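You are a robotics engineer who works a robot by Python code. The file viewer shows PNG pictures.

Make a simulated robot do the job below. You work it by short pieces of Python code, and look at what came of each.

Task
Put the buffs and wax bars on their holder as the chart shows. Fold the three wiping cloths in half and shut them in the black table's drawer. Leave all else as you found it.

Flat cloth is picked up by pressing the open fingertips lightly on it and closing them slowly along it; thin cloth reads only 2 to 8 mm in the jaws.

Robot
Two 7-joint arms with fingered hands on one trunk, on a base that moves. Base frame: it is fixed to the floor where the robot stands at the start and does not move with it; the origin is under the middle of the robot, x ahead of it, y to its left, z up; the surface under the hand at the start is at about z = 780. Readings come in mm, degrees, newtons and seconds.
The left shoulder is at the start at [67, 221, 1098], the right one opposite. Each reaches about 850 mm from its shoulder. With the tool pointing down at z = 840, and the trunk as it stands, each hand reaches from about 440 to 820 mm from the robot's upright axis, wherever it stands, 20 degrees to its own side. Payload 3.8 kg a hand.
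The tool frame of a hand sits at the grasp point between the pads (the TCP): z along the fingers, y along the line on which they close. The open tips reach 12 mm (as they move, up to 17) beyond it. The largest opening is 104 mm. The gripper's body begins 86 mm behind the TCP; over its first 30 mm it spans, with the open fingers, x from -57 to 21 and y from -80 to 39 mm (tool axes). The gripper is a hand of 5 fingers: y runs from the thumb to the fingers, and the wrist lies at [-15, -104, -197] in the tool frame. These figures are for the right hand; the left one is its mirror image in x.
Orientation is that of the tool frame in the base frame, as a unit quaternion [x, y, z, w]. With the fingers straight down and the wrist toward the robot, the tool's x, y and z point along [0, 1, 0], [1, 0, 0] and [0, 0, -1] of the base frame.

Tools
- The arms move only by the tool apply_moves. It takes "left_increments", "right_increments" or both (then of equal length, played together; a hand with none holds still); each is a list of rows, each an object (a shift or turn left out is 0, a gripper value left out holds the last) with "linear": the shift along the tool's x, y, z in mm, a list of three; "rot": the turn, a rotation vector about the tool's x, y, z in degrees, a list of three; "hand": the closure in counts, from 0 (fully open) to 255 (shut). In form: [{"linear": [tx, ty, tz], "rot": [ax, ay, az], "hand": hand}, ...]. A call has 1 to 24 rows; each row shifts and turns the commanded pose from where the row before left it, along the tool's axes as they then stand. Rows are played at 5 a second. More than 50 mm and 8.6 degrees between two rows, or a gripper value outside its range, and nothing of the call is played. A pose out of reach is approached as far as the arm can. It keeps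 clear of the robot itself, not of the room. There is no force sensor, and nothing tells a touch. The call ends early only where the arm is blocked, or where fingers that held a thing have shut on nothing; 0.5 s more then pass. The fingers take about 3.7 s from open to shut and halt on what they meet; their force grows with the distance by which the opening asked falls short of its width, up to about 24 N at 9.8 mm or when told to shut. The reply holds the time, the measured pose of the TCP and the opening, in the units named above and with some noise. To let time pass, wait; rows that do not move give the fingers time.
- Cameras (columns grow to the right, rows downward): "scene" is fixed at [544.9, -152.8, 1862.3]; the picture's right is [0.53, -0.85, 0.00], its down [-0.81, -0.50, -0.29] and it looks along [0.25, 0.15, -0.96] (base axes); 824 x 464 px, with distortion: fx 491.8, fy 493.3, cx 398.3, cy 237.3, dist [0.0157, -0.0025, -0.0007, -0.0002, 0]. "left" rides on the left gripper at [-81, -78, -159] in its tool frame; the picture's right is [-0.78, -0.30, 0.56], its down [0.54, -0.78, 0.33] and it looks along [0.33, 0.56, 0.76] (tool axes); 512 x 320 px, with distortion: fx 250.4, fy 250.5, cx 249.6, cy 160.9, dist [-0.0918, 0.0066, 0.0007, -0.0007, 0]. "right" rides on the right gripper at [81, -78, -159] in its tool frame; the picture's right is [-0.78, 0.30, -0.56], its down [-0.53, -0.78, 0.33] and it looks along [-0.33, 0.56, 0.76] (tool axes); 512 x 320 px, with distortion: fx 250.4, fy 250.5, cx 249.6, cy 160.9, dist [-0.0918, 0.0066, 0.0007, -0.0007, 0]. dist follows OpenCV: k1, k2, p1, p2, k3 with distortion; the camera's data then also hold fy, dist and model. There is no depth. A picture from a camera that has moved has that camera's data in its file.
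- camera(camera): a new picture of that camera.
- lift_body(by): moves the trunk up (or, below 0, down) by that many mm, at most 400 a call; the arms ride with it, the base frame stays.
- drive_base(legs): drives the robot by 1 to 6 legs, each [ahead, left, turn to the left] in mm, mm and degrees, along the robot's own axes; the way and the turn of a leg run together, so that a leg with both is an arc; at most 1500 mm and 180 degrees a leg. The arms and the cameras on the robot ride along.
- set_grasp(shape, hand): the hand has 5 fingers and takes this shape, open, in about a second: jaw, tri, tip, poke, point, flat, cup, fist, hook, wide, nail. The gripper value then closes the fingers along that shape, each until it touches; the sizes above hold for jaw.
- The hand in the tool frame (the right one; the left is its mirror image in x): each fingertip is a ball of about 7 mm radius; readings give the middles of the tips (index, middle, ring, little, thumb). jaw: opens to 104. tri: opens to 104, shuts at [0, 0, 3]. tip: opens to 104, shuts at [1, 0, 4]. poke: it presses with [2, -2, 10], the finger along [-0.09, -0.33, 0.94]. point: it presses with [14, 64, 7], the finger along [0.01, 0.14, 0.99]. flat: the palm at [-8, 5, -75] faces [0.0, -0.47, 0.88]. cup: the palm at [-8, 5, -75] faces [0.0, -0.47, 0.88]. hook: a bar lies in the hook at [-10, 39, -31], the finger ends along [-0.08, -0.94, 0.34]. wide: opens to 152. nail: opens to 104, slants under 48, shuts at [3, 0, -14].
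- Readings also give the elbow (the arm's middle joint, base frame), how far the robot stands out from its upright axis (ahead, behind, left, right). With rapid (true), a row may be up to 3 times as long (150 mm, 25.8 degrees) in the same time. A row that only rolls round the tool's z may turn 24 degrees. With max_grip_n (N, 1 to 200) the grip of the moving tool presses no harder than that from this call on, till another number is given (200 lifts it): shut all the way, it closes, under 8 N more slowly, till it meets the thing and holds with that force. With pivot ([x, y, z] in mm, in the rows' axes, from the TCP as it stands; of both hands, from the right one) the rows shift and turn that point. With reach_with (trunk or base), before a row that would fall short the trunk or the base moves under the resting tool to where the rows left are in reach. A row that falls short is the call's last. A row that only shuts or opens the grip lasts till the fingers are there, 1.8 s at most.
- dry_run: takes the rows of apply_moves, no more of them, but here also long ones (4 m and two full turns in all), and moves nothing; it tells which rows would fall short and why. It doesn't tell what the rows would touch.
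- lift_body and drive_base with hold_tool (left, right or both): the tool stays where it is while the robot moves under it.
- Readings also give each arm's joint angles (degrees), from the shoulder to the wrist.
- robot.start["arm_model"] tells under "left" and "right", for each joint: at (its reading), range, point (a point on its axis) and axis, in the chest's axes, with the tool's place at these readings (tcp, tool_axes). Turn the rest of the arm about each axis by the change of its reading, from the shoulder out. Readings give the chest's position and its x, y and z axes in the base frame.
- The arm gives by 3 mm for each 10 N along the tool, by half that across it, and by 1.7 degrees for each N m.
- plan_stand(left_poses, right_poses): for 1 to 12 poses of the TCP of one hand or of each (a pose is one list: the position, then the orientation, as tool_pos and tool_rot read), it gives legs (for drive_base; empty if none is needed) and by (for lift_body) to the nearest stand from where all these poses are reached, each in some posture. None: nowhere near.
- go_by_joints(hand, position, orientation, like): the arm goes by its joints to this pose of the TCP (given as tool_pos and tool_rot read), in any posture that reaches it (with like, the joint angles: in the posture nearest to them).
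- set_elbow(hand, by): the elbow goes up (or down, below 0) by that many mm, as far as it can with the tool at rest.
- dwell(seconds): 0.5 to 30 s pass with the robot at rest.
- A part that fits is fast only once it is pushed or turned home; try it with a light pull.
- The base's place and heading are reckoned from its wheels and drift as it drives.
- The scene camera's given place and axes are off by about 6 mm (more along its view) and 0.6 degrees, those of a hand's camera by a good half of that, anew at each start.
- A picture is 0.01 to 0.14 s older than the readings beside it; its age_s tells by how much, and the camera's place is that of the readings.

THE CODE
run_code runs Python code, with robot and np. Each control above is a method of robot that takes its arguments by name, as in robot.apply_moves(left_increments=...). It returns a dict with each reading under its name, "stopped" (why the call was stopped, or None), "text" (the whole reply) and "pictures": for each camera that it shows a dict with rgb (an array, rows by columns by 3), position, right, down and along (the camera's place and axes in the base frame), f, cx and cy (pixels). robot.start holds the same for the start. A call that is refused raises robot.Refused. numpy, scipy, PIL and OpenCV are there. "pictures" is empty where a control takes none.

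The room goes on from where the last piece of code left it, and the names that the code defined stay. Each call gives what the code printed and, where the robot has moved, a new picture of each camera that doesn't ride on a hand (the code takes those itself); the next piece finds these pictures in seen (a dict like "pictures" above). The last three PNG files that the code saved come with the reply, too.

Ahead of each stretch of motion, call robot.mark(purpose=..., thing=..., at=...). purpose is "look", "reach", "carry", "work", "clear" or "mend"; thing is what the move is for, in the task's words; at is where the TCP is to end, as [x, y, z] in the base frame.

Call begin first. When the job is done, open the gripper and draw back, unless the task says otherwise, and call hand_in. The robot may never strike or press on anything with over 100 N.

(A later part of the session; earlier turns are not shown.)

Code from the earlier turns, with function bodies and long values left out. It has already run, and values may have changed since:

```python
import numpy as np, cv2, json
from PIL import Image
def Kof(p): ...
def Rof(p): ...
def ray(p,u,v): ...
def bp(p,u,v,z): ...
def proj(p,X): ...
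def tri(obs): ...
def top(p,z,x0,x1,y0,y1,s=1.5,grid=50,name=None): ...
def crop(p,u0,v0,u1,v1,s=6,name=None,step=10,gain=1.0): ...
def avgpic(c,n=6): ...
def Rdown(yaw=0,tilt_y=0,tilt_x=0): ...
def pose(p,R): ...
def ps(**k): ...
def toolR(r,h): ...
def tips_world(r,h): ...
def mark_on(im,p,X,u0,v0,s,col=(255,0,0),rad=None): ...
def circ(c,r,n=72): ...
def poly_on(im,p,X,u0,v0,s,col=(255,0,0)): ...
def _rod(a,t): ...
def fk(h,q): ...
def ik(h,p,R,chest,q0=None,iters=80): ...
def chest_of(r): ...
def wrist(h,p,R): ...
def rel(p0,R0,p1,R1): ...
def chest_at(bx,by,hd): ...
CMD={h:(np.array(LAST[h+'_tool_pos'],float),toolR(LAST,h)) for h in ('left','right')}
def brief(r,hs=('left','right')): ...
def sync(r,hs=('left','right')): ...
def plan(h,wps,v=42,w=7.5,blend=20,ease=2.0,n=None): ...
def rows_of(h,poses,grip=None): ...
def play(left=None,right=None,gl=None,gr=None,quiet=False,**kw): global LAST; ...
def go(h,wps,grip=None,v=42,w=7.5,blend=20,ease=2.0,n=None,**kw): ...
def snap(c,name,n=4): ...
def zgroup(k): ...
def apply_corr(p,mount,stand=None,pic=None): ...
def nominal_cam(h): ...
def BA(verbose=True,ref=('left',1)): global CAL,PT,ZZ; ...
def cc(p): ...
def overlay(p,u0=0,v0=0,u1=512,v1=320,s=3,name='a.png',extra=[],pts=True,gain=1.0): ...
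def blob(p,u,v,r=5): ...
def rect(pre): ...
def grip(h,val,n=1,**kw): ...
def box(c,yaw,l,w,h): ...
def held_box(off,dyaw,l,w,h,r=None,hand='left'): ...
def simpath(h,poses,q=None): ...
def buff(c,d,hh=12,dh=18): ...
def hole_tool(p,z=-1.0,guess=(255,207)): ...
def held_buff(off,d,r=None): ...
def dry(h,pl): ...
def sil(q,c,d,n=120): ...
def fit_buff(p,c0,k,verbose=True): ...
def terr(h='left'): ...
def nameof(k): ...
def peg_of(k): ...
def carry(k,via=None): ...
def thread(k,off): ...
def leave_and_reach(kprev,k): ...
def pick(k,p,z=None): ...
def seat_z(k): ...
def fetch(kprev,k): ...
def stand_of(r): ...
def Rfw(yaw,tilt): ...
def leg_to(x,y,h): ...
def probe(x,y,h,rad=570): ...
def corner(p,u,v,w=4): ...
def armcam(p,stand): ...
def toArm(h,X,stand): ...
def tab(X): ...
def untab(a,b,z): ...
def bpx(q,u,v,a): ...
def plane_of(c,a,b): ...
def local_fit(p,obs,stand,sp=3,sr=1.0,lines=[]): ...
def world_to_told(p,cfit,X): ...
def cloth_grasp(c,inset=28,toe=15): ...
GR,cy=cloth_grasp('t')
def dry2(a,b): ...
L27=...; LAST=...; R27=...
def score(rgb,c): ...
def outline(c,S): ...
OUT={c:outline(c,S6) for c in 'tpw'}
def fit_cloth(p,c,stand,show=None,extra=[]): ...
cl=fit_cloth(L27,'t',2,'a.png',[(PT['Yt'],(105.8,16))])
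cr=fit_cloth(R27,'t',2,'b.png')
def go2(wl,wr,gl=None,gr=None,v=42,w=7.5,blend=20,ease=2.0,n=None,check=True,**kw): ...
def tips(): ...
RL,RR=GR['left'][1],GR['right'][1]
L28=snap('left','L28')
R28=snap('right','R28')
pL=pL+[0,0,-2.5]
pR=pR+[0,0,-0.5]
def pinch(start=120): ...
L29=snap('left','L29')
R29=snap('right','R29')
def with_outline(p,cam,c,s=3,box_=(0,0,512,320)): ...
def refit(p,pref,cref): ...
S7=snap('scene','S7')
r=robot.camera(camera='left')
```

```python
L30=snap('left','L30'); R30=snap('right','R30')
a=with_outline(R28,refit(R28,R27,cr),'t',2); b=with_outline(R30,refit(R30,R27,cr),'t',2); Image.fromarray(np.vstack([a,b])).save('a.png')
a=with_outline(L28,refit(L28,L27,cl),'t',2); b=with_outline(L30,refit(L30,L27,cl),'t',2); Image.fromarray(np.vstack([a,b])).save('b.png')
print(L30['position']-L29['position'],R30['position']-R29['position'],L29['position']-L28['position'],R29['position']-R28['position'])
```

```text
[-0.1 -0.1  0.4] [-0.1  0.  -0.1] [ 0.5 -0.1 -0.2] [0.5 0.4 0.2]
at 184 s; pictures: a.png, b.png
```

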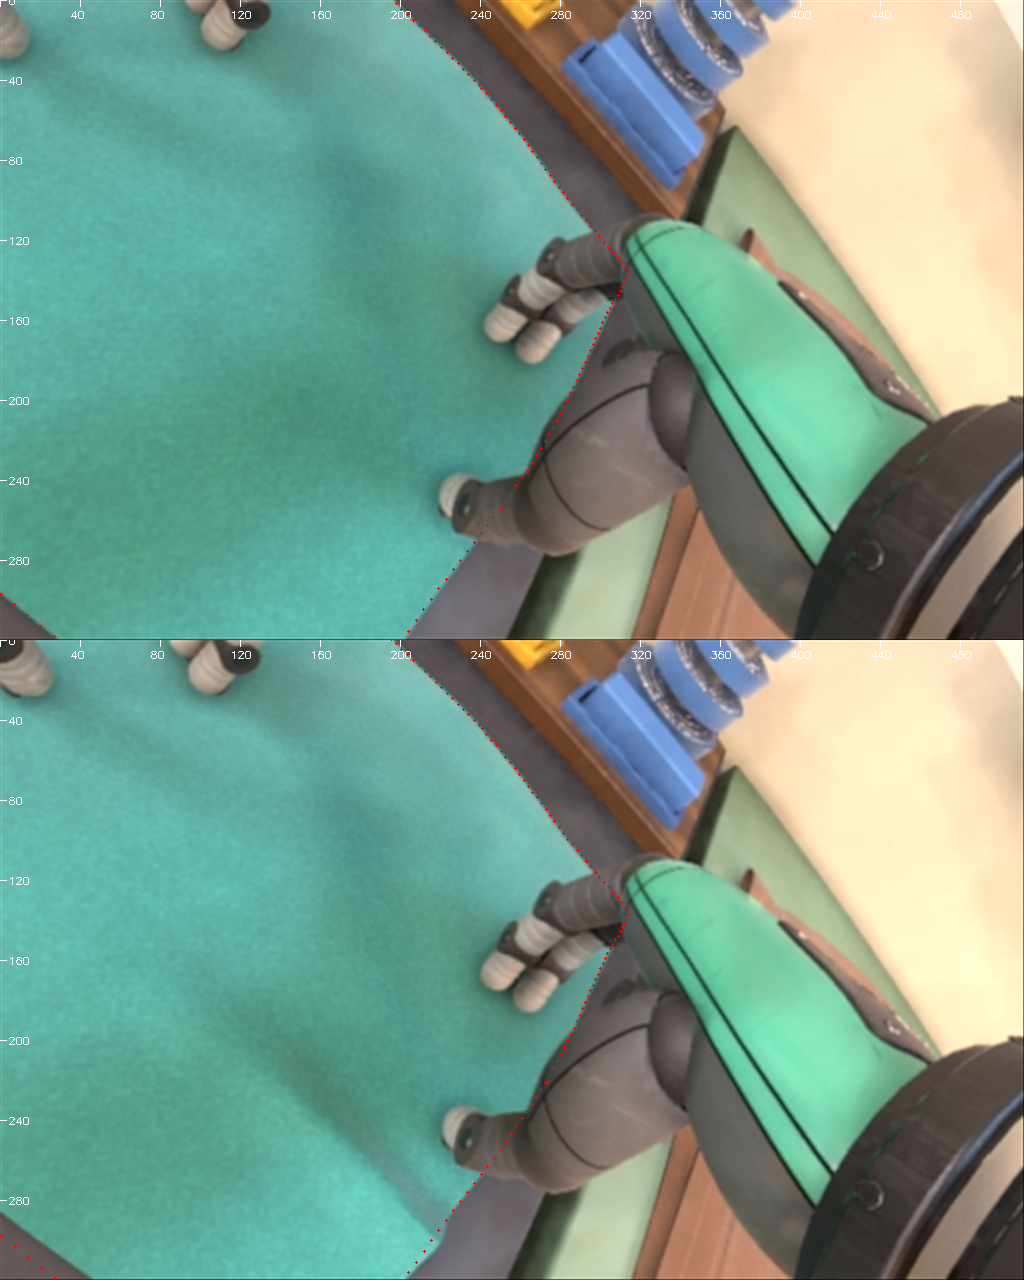

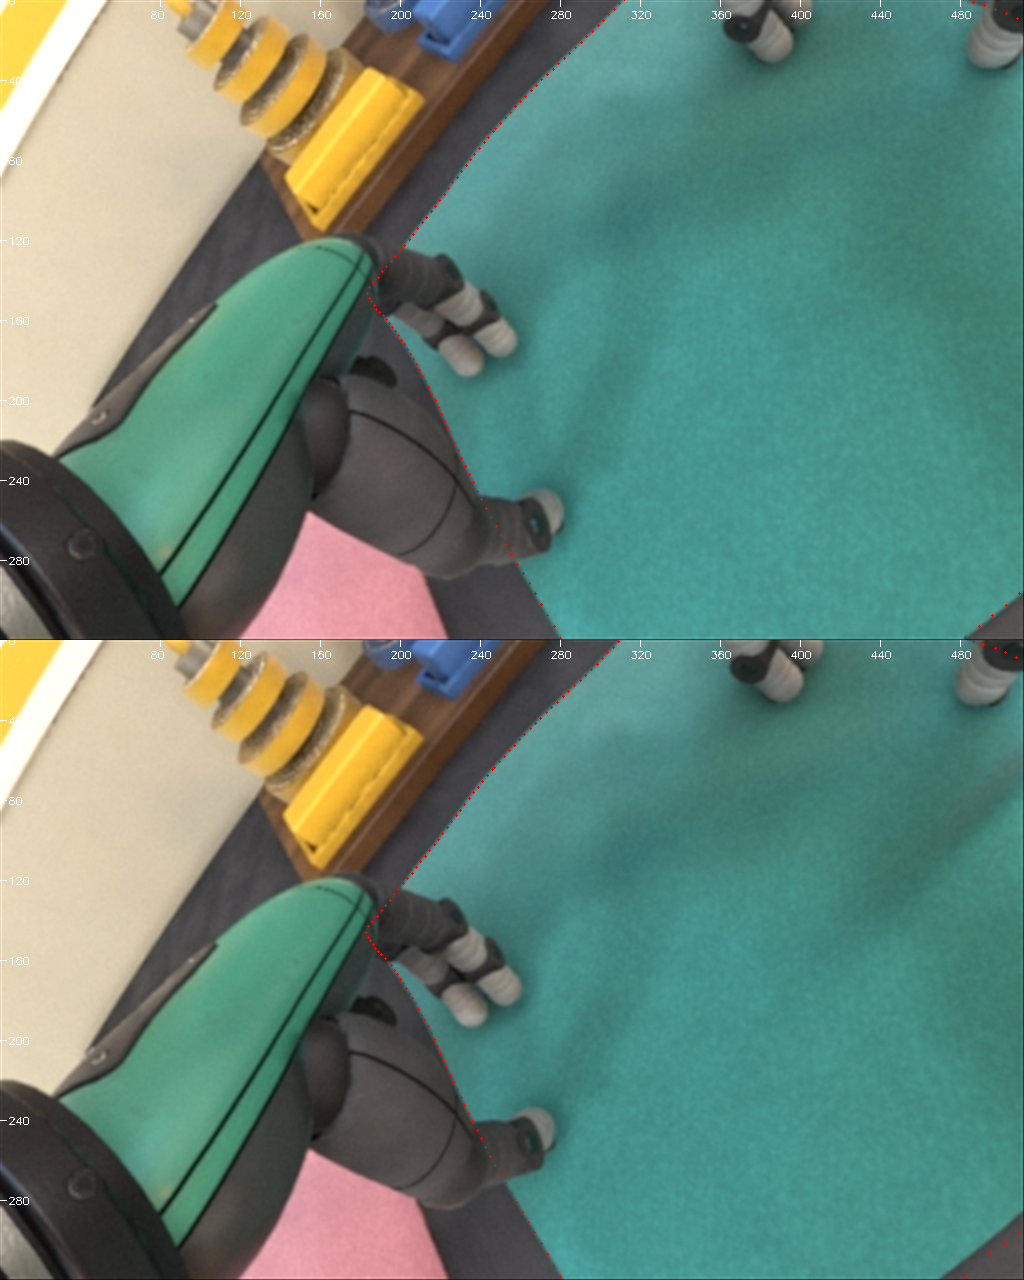

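```python
a=(CMD['left'][0]+[0,0,-0.8],CMD['left'][1]); b=(CMD['right'][0]+[0,0,-1.5],CMD['right'][1])
r=play(left=[a,a,a],right=[b,b,b],gl=[None,255,255],gr=[None,255,255]); tips()
L31=snap('left','L31'); R31=snap('right','R31')
Image.fromarray(with_outline(L31,refit(L31,L27,cl),'t')).save('a.png'); Image.fromarray(with_outline(R31,refit(R31,R27,cr),'t')).save('b.png')
```

```text
STOPPED clock: 187.1
left_tool_pos: [568.5, -80.5, 788.8]
left_tool_rot: [0.792, 0.611, 0.003, 0.007]
left_finger_gap: 0.0
left_shape: tri
left_fingertips: [[-8.7, 1.4, 4.1], [9.0, 0.2, 4.7], [25.6, -6.7, -55.8], [36.8, -7.9, -62.3], [0.5, -5.8, 4.6]]
left_joint angles: [83.4, -2.8, -66.2, 31.4, 50.1, -49.9, 16.3]
left_elbow: [166.1, 88.3, 1018.1]
right_tool_pos: [570.6, -274.7, 791.1]
right_tool_rot: [0.607, 0.795, 0.006, 0.005]
right_finger_gap: 0.0
right_shape: tri
right_fingertips: [[8.3, -1.3, 3.3], [-10.7, -9.6, -1.8], [-24.5, -7.4, -64.2], [-35.7, -7.1, -68.6], [1.2, -3.3, -1.1]]
right_joint angles: [65.2, 23.9, -37.5, 60.7, 39.6, -61.9, 6.5]
right_elbow: [159.2, -416.1, 953.9]
left joints allow a turn about the tool's z of: [10.0, -30.0]
right joints allow a turn about the tool's z of: [80.0, -40.0]
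trunk travel left (down, up): [-180.0, 276.0]
robot x, y, heading: [-166.5, -115.6, 3.9]
stands out: [780.0, 370.0, 340.0, 400.0]
chest position: [-138.4, -114.4, 1104.5]
chest axes: [[0.9774, 0.0718, -0.199], [-0.0732, 0.9973, -0.0001], [0.1984, 0.0147, 0.98]]
stopped in row 3 (left hand): the held thing left the tool; the commanded pose is now the measured one
t=187.1 stopped=stopped in row 3 (left hand): the held thing left the tool; the commanded pose is now the measured one
 left pos [568.5 -80.5 788.8] err [-0.7 -0.2  2.4] rot err [-0.1 -0.1 -0.1] gap 0.0 elbow [166.1, 88.3, 1018.1] q [83.4, -2.8, -66.2, 31.4, 50.1, -49.9, 16.3]
 right pos [ 570.6 -274.7  791.1] err [-0.1  0.4  0.1] rot err [-0.1 -0.1 -0. ] gap 0.0 elbow [159.2, -416.1, 953.9] q [65.2, 23.9, -37.5, 60.7, 39.6, -61.9, 6.5]
 L [[-8.7, 1.4, 4.1], [9.0, 0.2, 4.7]] [0.5, -5.8, 4.6]  R [[8.3, -1.3, 3.3], [-10.7, -9.6, -1.8]] [1.2, -3.3, -1.1]
at 187 s; pictures: scene, a.png, b.png
```

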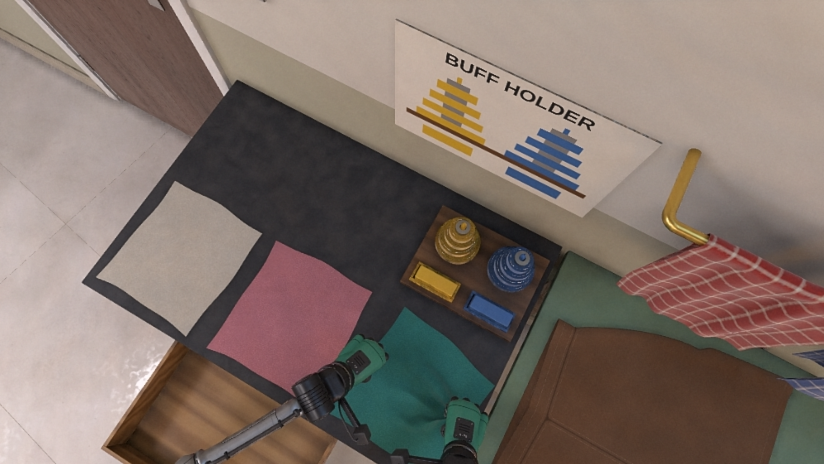

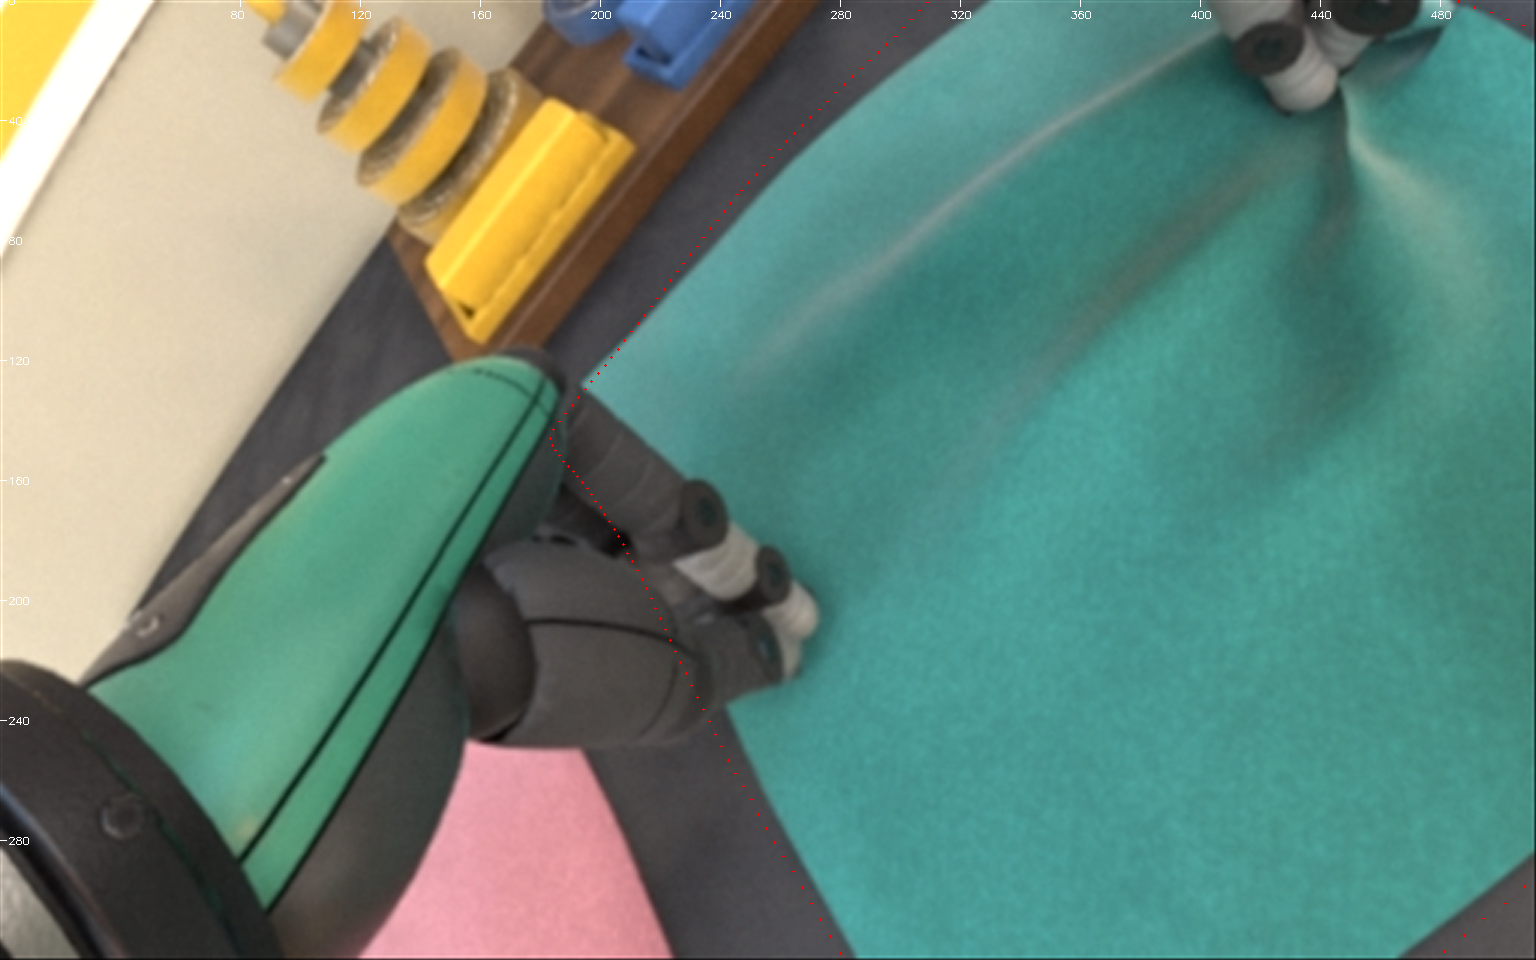

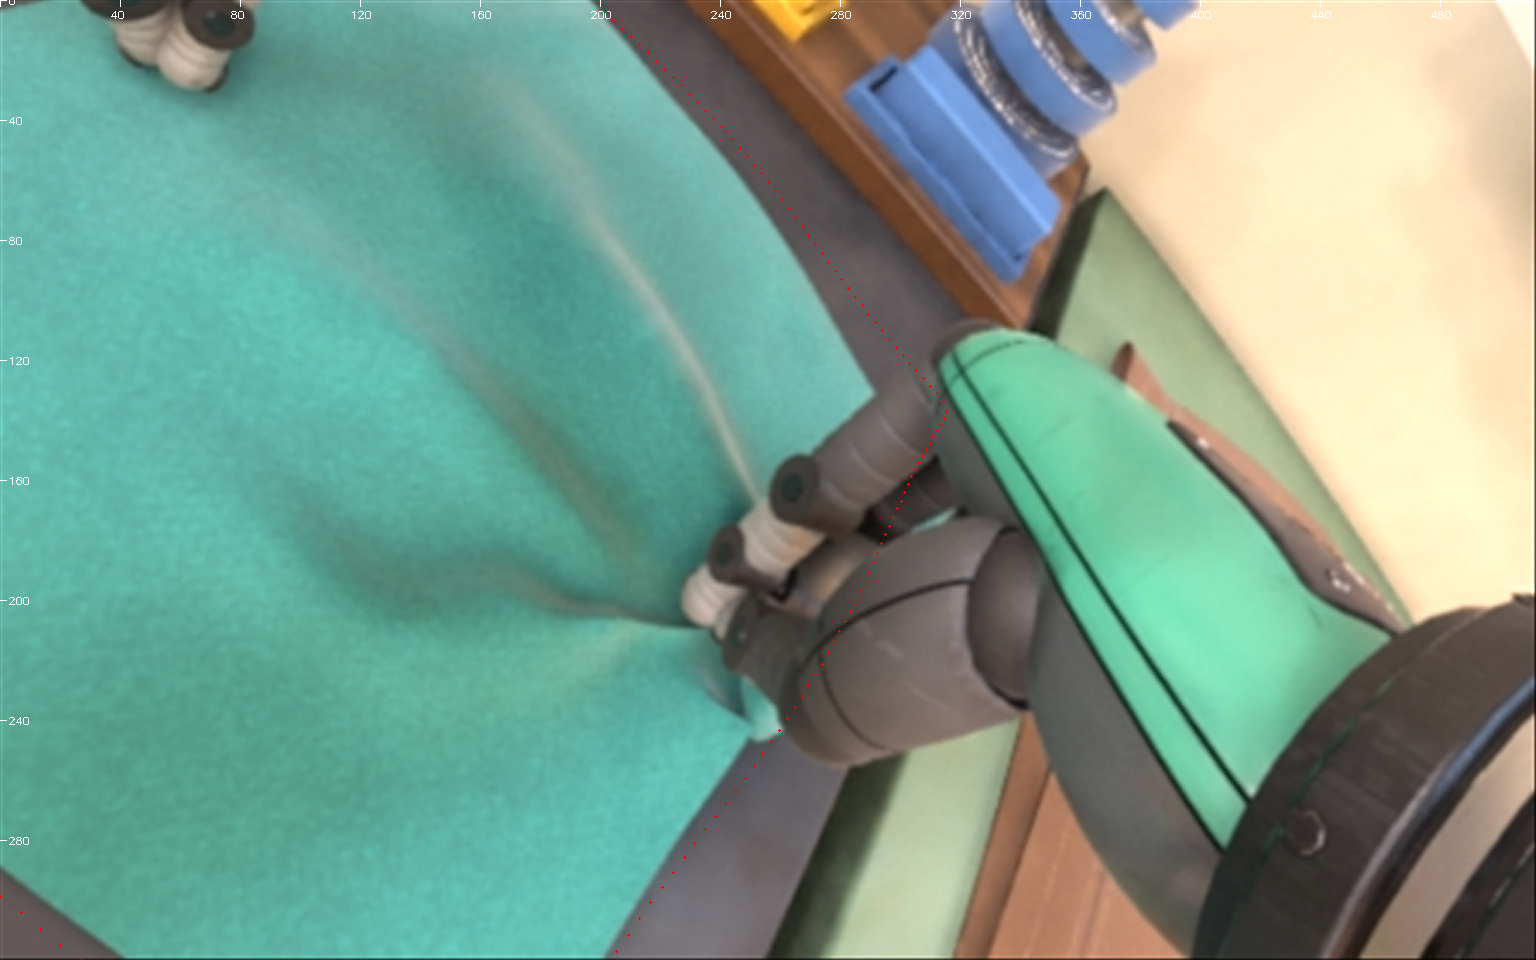

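```python
robot.mark(purpose='mend',thing='teal wiping cloth',at=[570,-82,790])
pl_,Rl_=CMD['left']; pr_,Rr_=CMD['right']
n=7
A=[(pl_+[0,0,22*min(1,(i+1)/2)],Rl_) for i in range(n)]; B=[(pr_+[0,0,28*(i+1)/n],Rr_) for i in range(n)]
r=play(left=A+[A[-1]],right=B+[B[-1]],gl=[None,0]+[None]*(n-2)+[0]); tips()
L32=snap('left','L32'); R32=snap('right','R32')
Image.fromarray(with_outline(L32,refit(L32,L27,cl),'t')).save('a.png'); Image.fromarray(with_outline(R32,refit(R32,R27,cr),'t')).save('b.png')
```

```text
t=189.4 stopped=None
 left pos [568.8 -80.1 808.8] err [ 0.3  0.4 -2. ] rot err [0. 0. 0.] gap 98.0 elbow [167.9, 96.1, 1023.0] q [84.5, -1.4, -65.6, 34.8, 49.8, -52.7, 17.4]
 right pos [ 571.1 -275.4  819.5] err [ 0.5 -0.7  0.4] rot err [0. 0. 0.] gap 3.6 elbow [161.9, -419.1, 962.0] q [67.0, 24.5, -36.8, 62.7, 40.0, -65.4, 6.9]
 L [[-8.9, 56.6, 3.4], [8.1, 58.6, 3.4]] [-0.4, -59.5, 1.5]  R [[7.5, 1.2, 3.9], [-9.7, -0.9, 1.8]] [0.5, -9.3, -0.3]
at 190 s; pictures: scene, a.png, b.png
```

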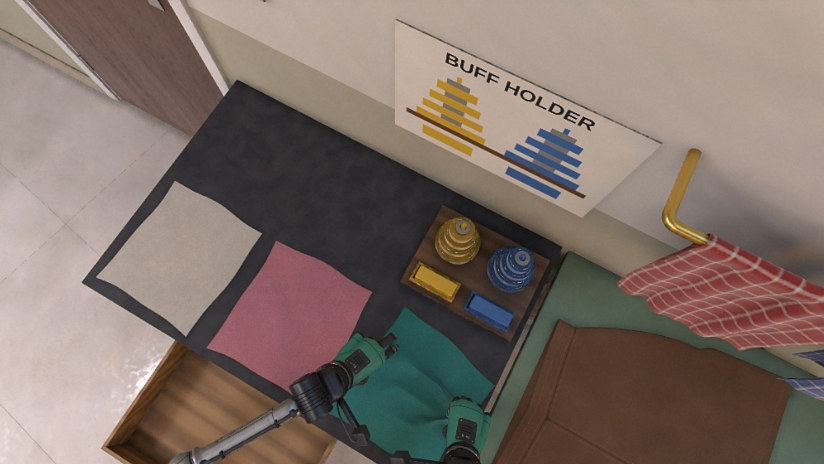

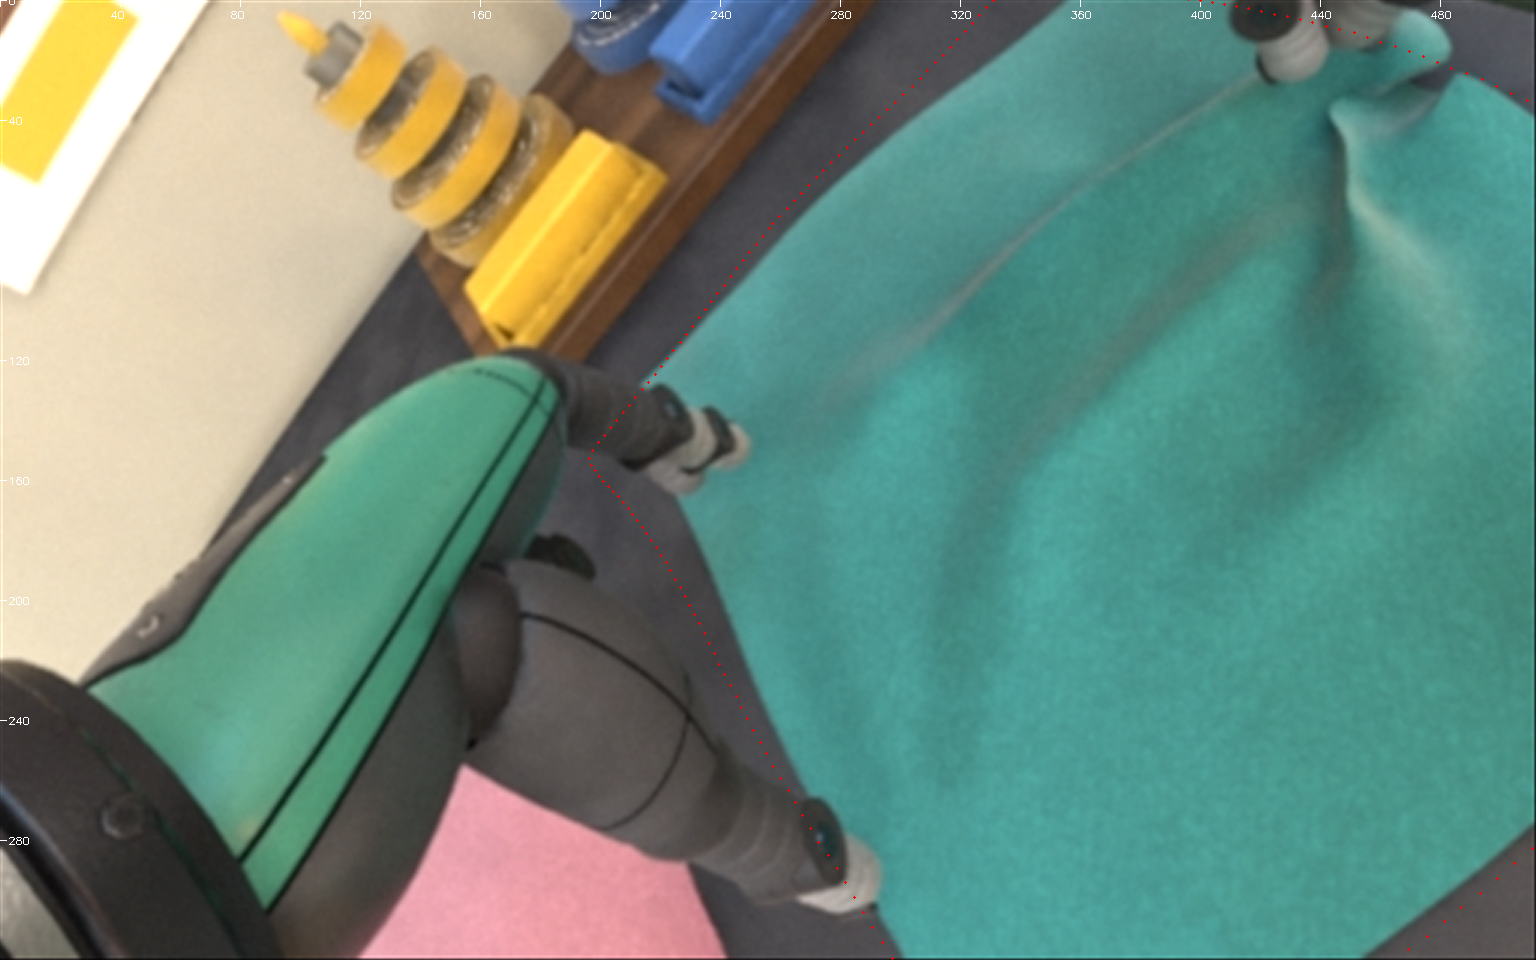

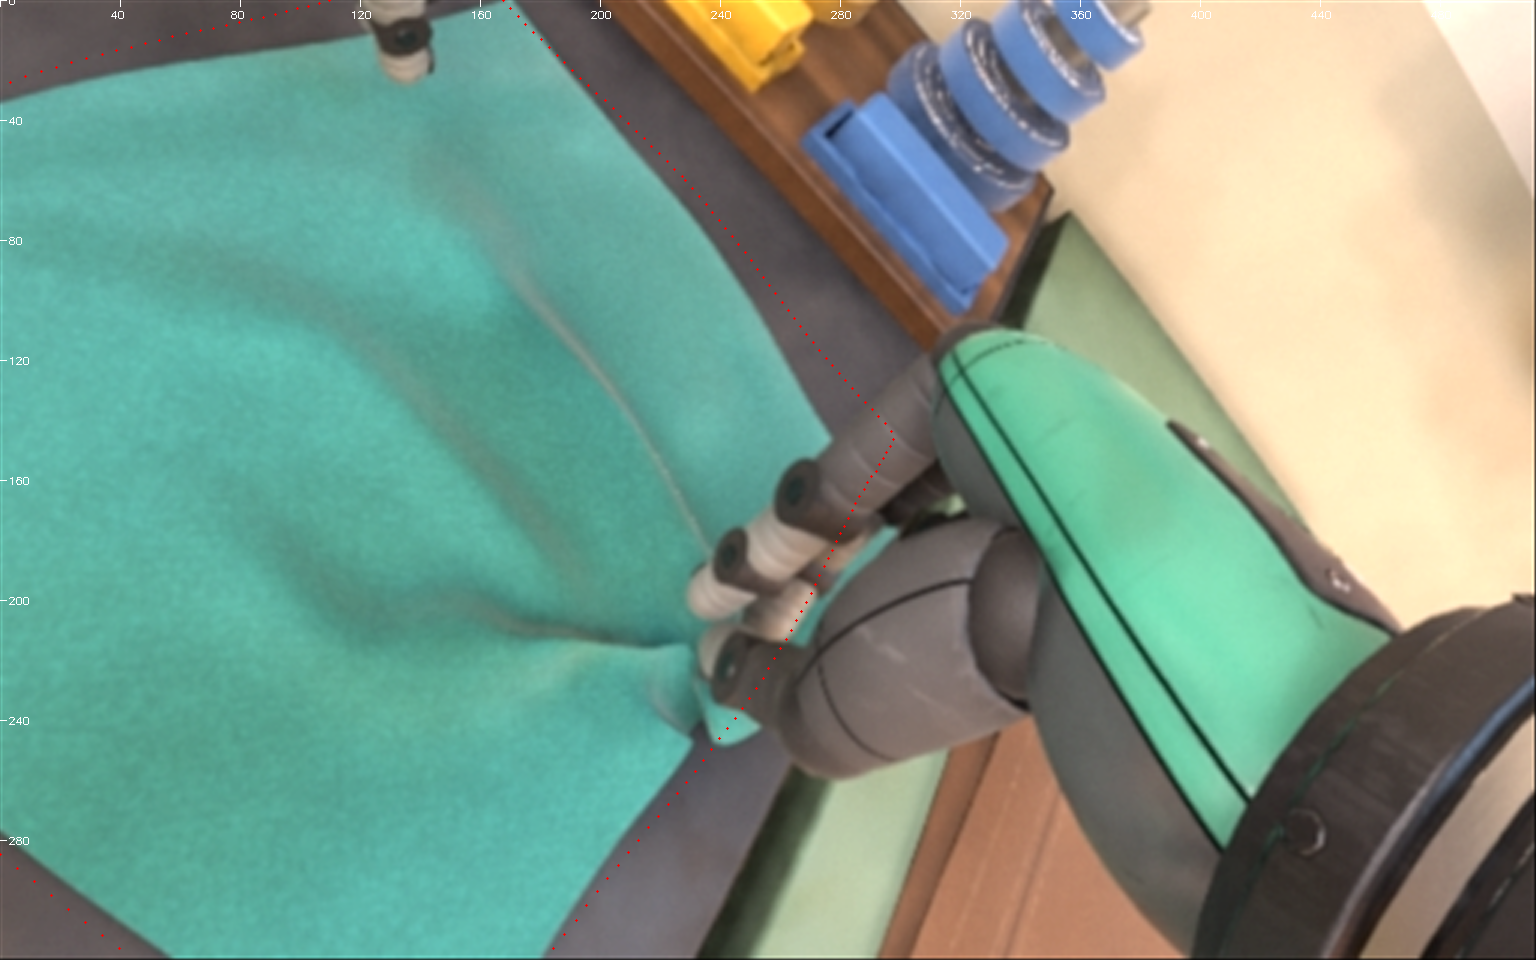

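```python
L33=snap('left','L33',8); R33=snap('right','R33',8)
a=crop(L33,392,0,512,80,8,gain=1.3); b=crop(L31,392,0,512,80,8,gain=1.3); Image.fromarray(np.vstack([a,b])).save('a.png')
a=crop(R33,190,160,310,270,7,gain=1.3); b=crop(R31,190,160,310,270,7,gain=1.3); Image.fromarray(np.hstack([a,b])).save('b.png')
q1=refit(L33,L27,cl); q2=refit(R33,R27,cr)
print(tri([(q1,483,15),(q2,239,247.5)]),tri([(q1,444,34),(q2,228,215)]),tri([(q1,485,24),(q2,231,246)]))
```

```text
(array([ 552.2, -295.6,  792.8]), [0.7074445658371674, 0.7074445658372203]) (array([ 567.8, -273.3,  788.5]), [0.4180927452378765, 0.41809274523798445]) (array([ 547.6, -289.2,  792.6]), [0.187340660761676, 0.18734066076180889])
at 192 s; pictures: a.png, b.png
```

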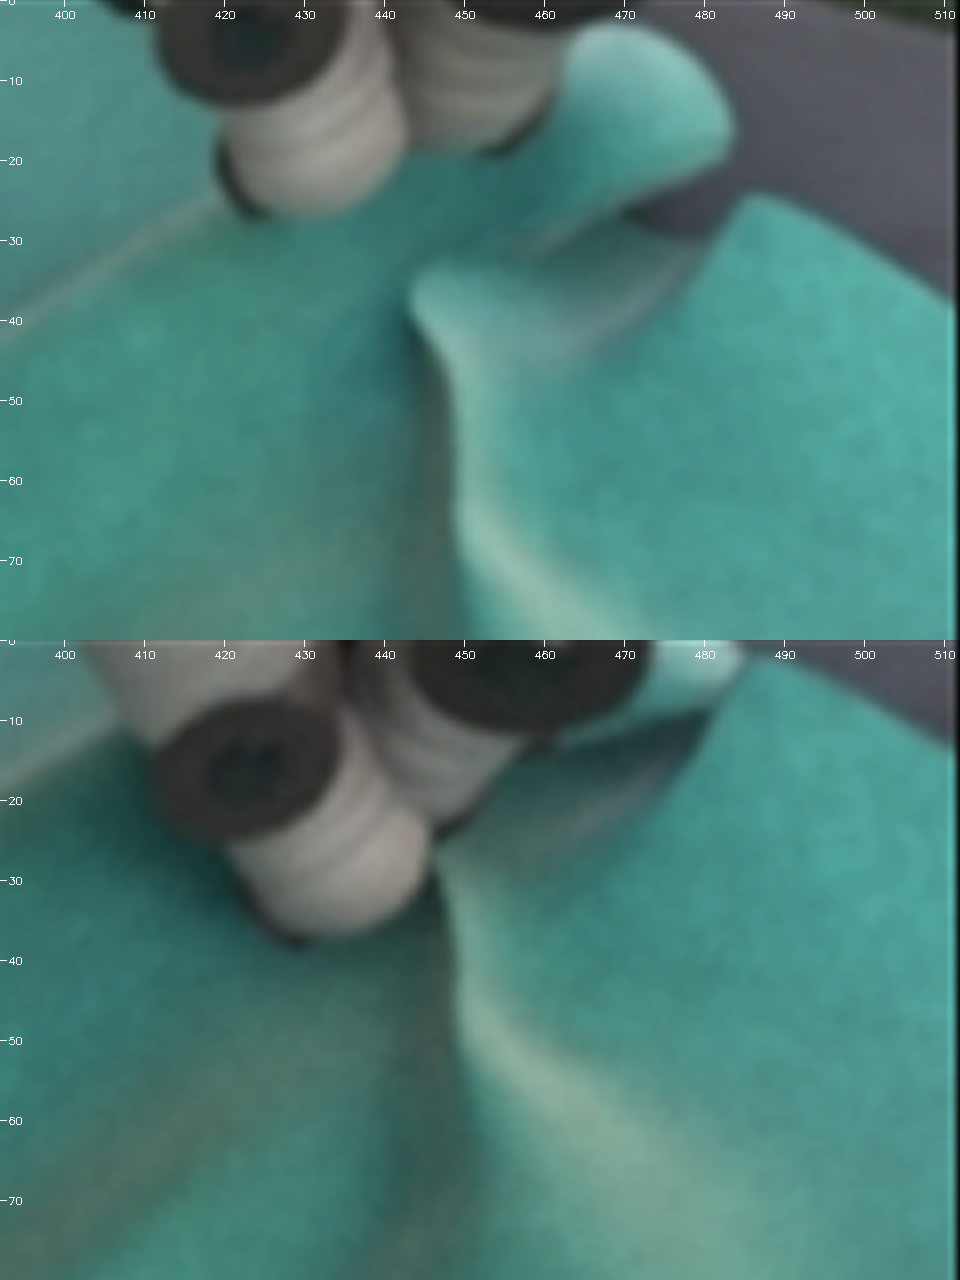

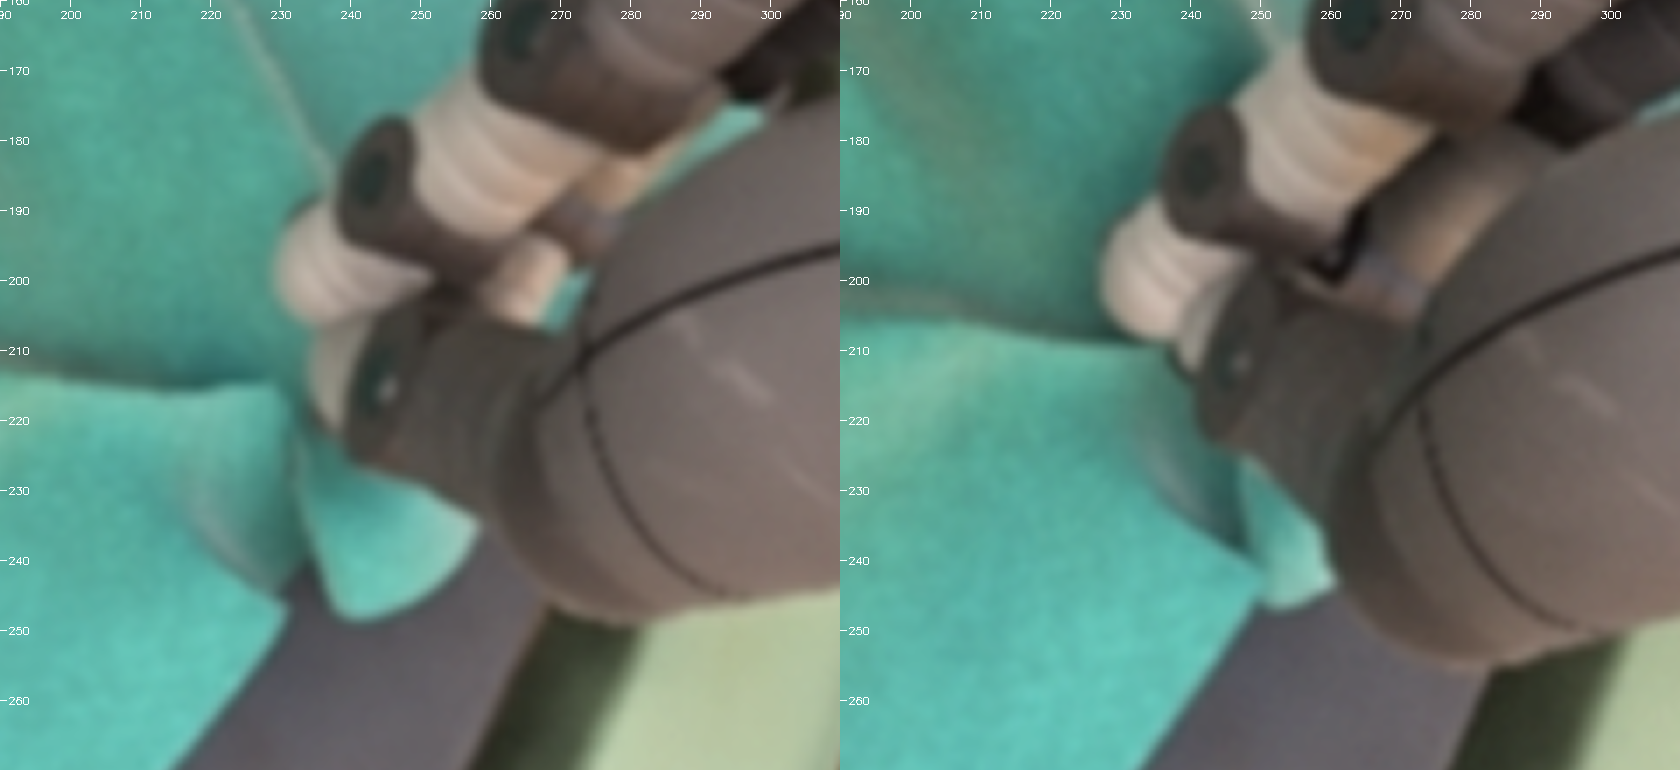

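```python
sync(LAST)
RL=Rfw(cy-15,-0.5); RR=Rfw(cy+15,0.2)
r=grip('right',105,quiet=True)
pL=np.array([559,-93,786.2]); pR=np.array([557,-274,791.3])
r=go2([([pL[0],pL[1],800],RL),(pL,RL)],[([pR[0],pR[1],808],RR),(pR,RR)],v=9,blend=6,ease=1.5); tips()
L34=snap('left','L34'); R34=snap('right','R34')
Image.fromarray(with_outline(L34,refit(L34,L27,cl),'t',2)).save('a.png'); Image.fromarray(with_outline(R34,refit(R34,R27,cr),'t',2)).save('b.png')
```

```text
t=197.1 stopped=None
 left pos [559.2 -93.3 787.8] err [ 0.2 -0.3  1.6] rot err [-0.1 -0.3  0. ] gap 98.0 elbow [169.0, 89.2, 1030.1] q [86.8, -2.3, -79.4, 33.0, 60.0, -48.7, 21.4]
 right pos [ 557.4 -273.6  792.5] err [0.4 0.4 1.2] rot err [-0.1 -0.3 -0.1] gap 59.6 elbow [151.1, -425.1, 947.9] q [63.1, 25.4, -37.3, 65.4, 38.9, -63.7, 8.6]
 L [[-8.9, 56.6, 3.4], [8.1, 60.1, 3.1]] [-0.4, -59.5, 1.5]  R [[9.3, 36.9, 3.7], [-9.0, 37.5, 4.4]] [-0.3, -37.9, 3.2]
at 197 s; pictures: scene, a.png, b.png
```

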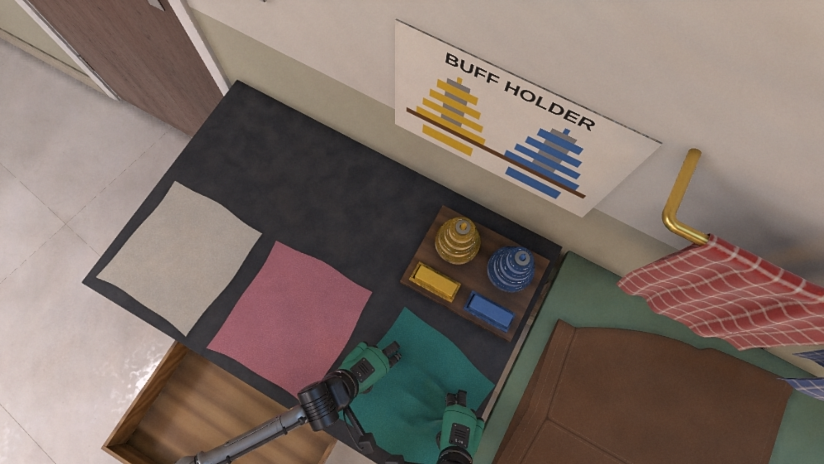

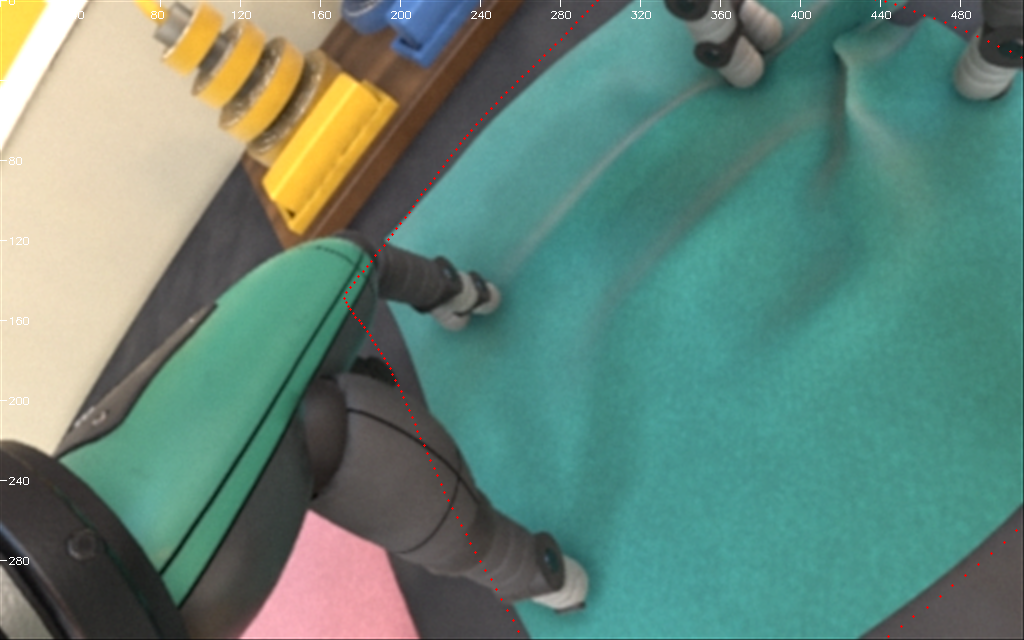

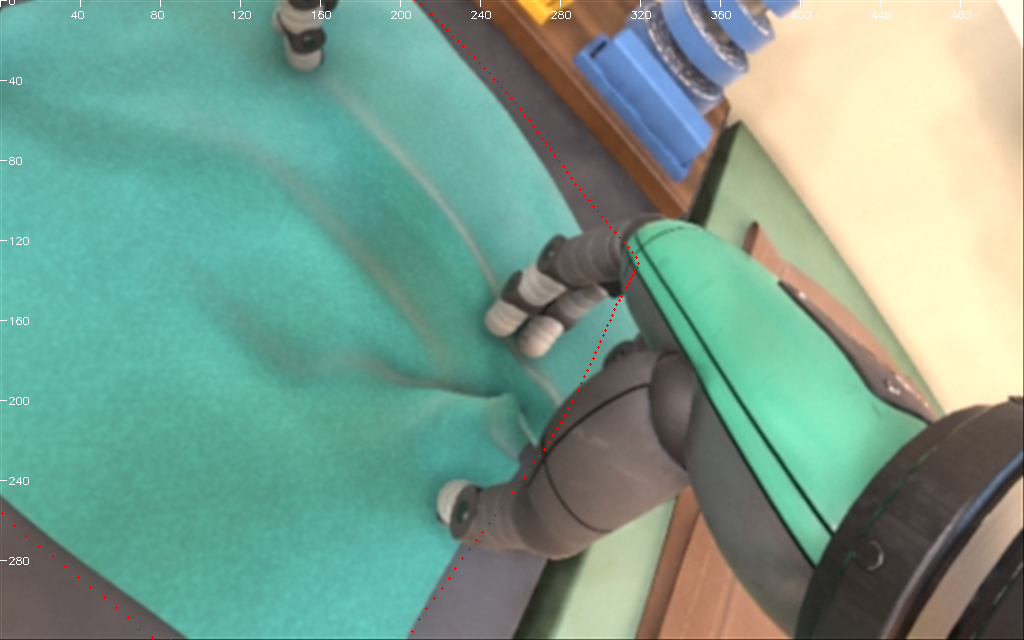

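```python
import time
robot.mark(purpose='work',thing='teal wiping cloth',at=[559,-93,787])
a=(CMD['left'][0]+[0,0,-0.1],CMD['left'][1]); b=(CMD['right'][0]+[0,0,-0.1],CMD['right'][1])
r=play(left=[a],right=[b],gl=255,gr=255); tips()
seq=[];t0=time.time()
for i in range(6):
    x=robot.camera(camera='left'); y=robot.camera(camera='right'); seq.append((x['pictures']['left'],y['pictures']['right'])); time.sleep(0.25)
print(time.time()-t0)
def strip(seq,name='a.png'):
    top_=np.hstack([cv2.resize(p['rgb'][110:320,170:340],None,fx=1.8,fy=1.8,interpolation=cv2.INTER_CUBIC) for p,_ in seq]); bot=np.hstack([cv2.resize(p['rgb'][110:320,160:330],None,fx=1.8,fy=1.8,interpolation=cv2.INTER_CUBIC) for _,p in seq])
    Image.fromarray(np.clip(np.vstack([top_,bot])*1.3,0,255).astype(np.uint8)).save(name)
strip(seq)
```

```text
t=202.5 stopped=None
 left pos [557.8 -93.  788.1] err [-1.2  0.   2. ] rot err [-0.1 -0.  -0.1] gap 57.3 elbow [169.0, 89.2, 1030.1] q [86.8, -2.2, -79.3, 33.2, 60.2, -49.1, 21.4]
 right pos [ 556.9 -272.6  793.3] err [-0.1  1.4  2.1] rot err [-0.1 -0.5  0. ] gap 0.0 elbow [151.1, -425.1, 947.9] q [63.1, 25.5, -37.3, 65.7, 39.0, -63.8, 8.6]
 L [[-8.4, 52.4, 5.1], [8.5, 32.6, 4.3]] [-0.1, -25.1, 3.5]  R [[8.3, 0.1, 3.6], [-8.9, -0.6, 4.3]] [-0.8, -15.2, 2.2]
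9.283663034439087
at 203 s; pictures: scene, a.png
```

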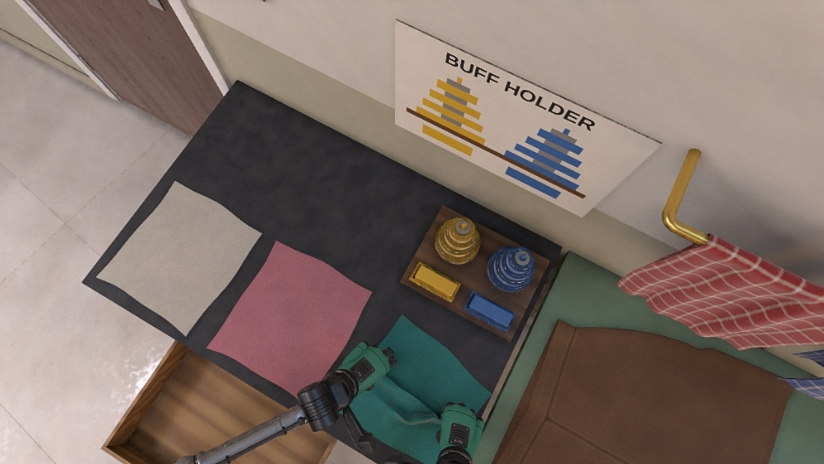

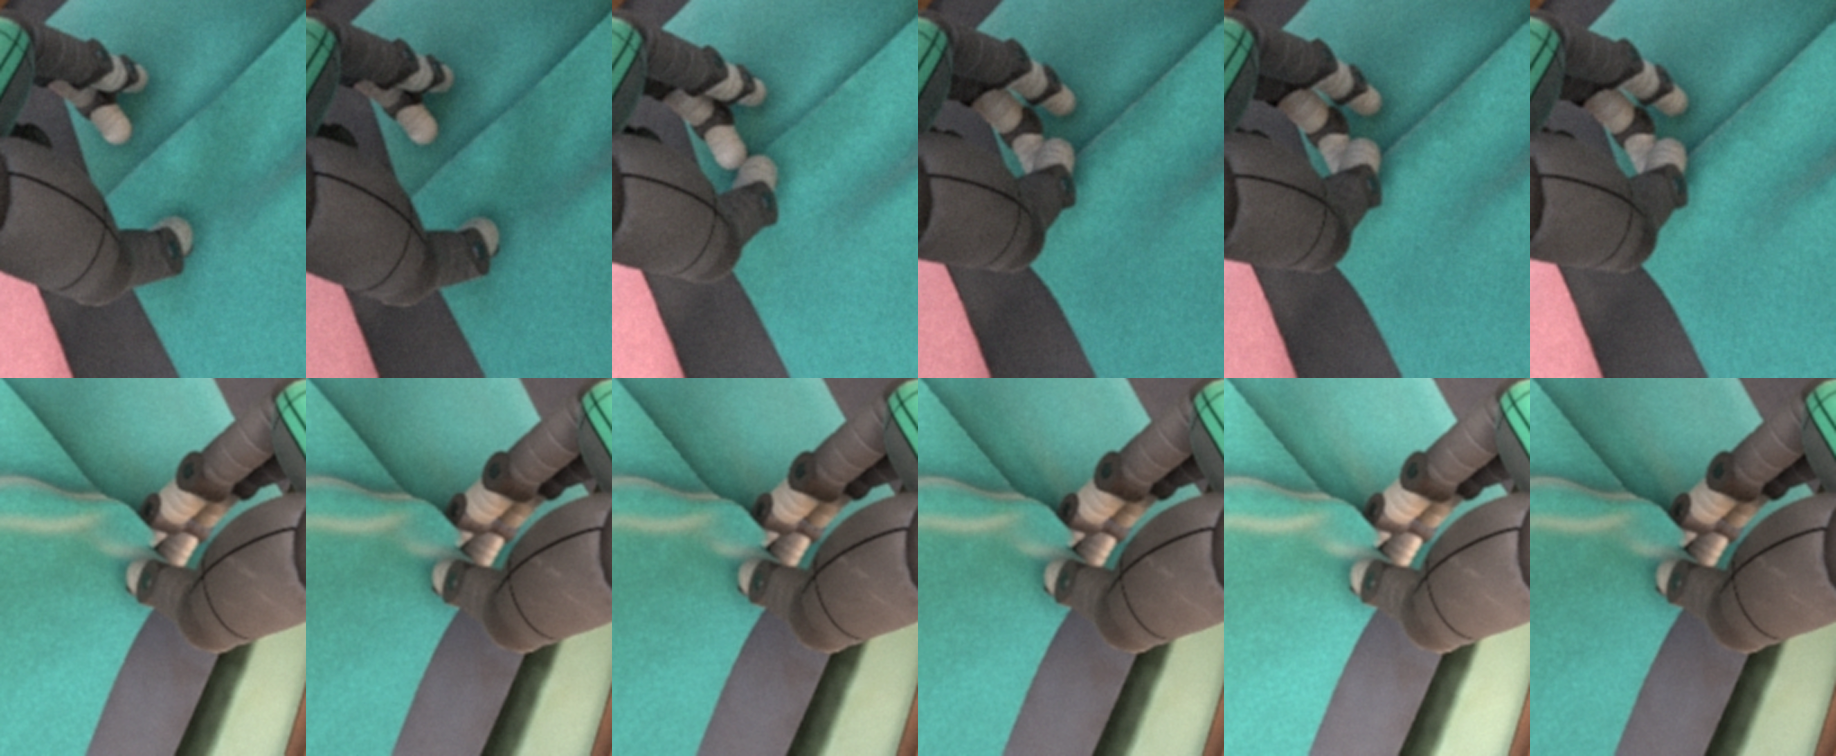

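```python
L35=snap('left','L35'); R35=snap('right','R35'); S8=snap('scene','S8')
Image.fromarray(with_outline(L35,refit(L35,L27,cl),'t')).save('a.png'); Image.fromarray(with_outline(R35,refit(R35,R27,cr),'t')).save('b.png'); Image.fromarray(with_outline(S8,cc(S8),'t',6,(310,290,510,464))).save('c.png')
```

```text
at 203 s; pictures: a.png, b.png, c.png
```

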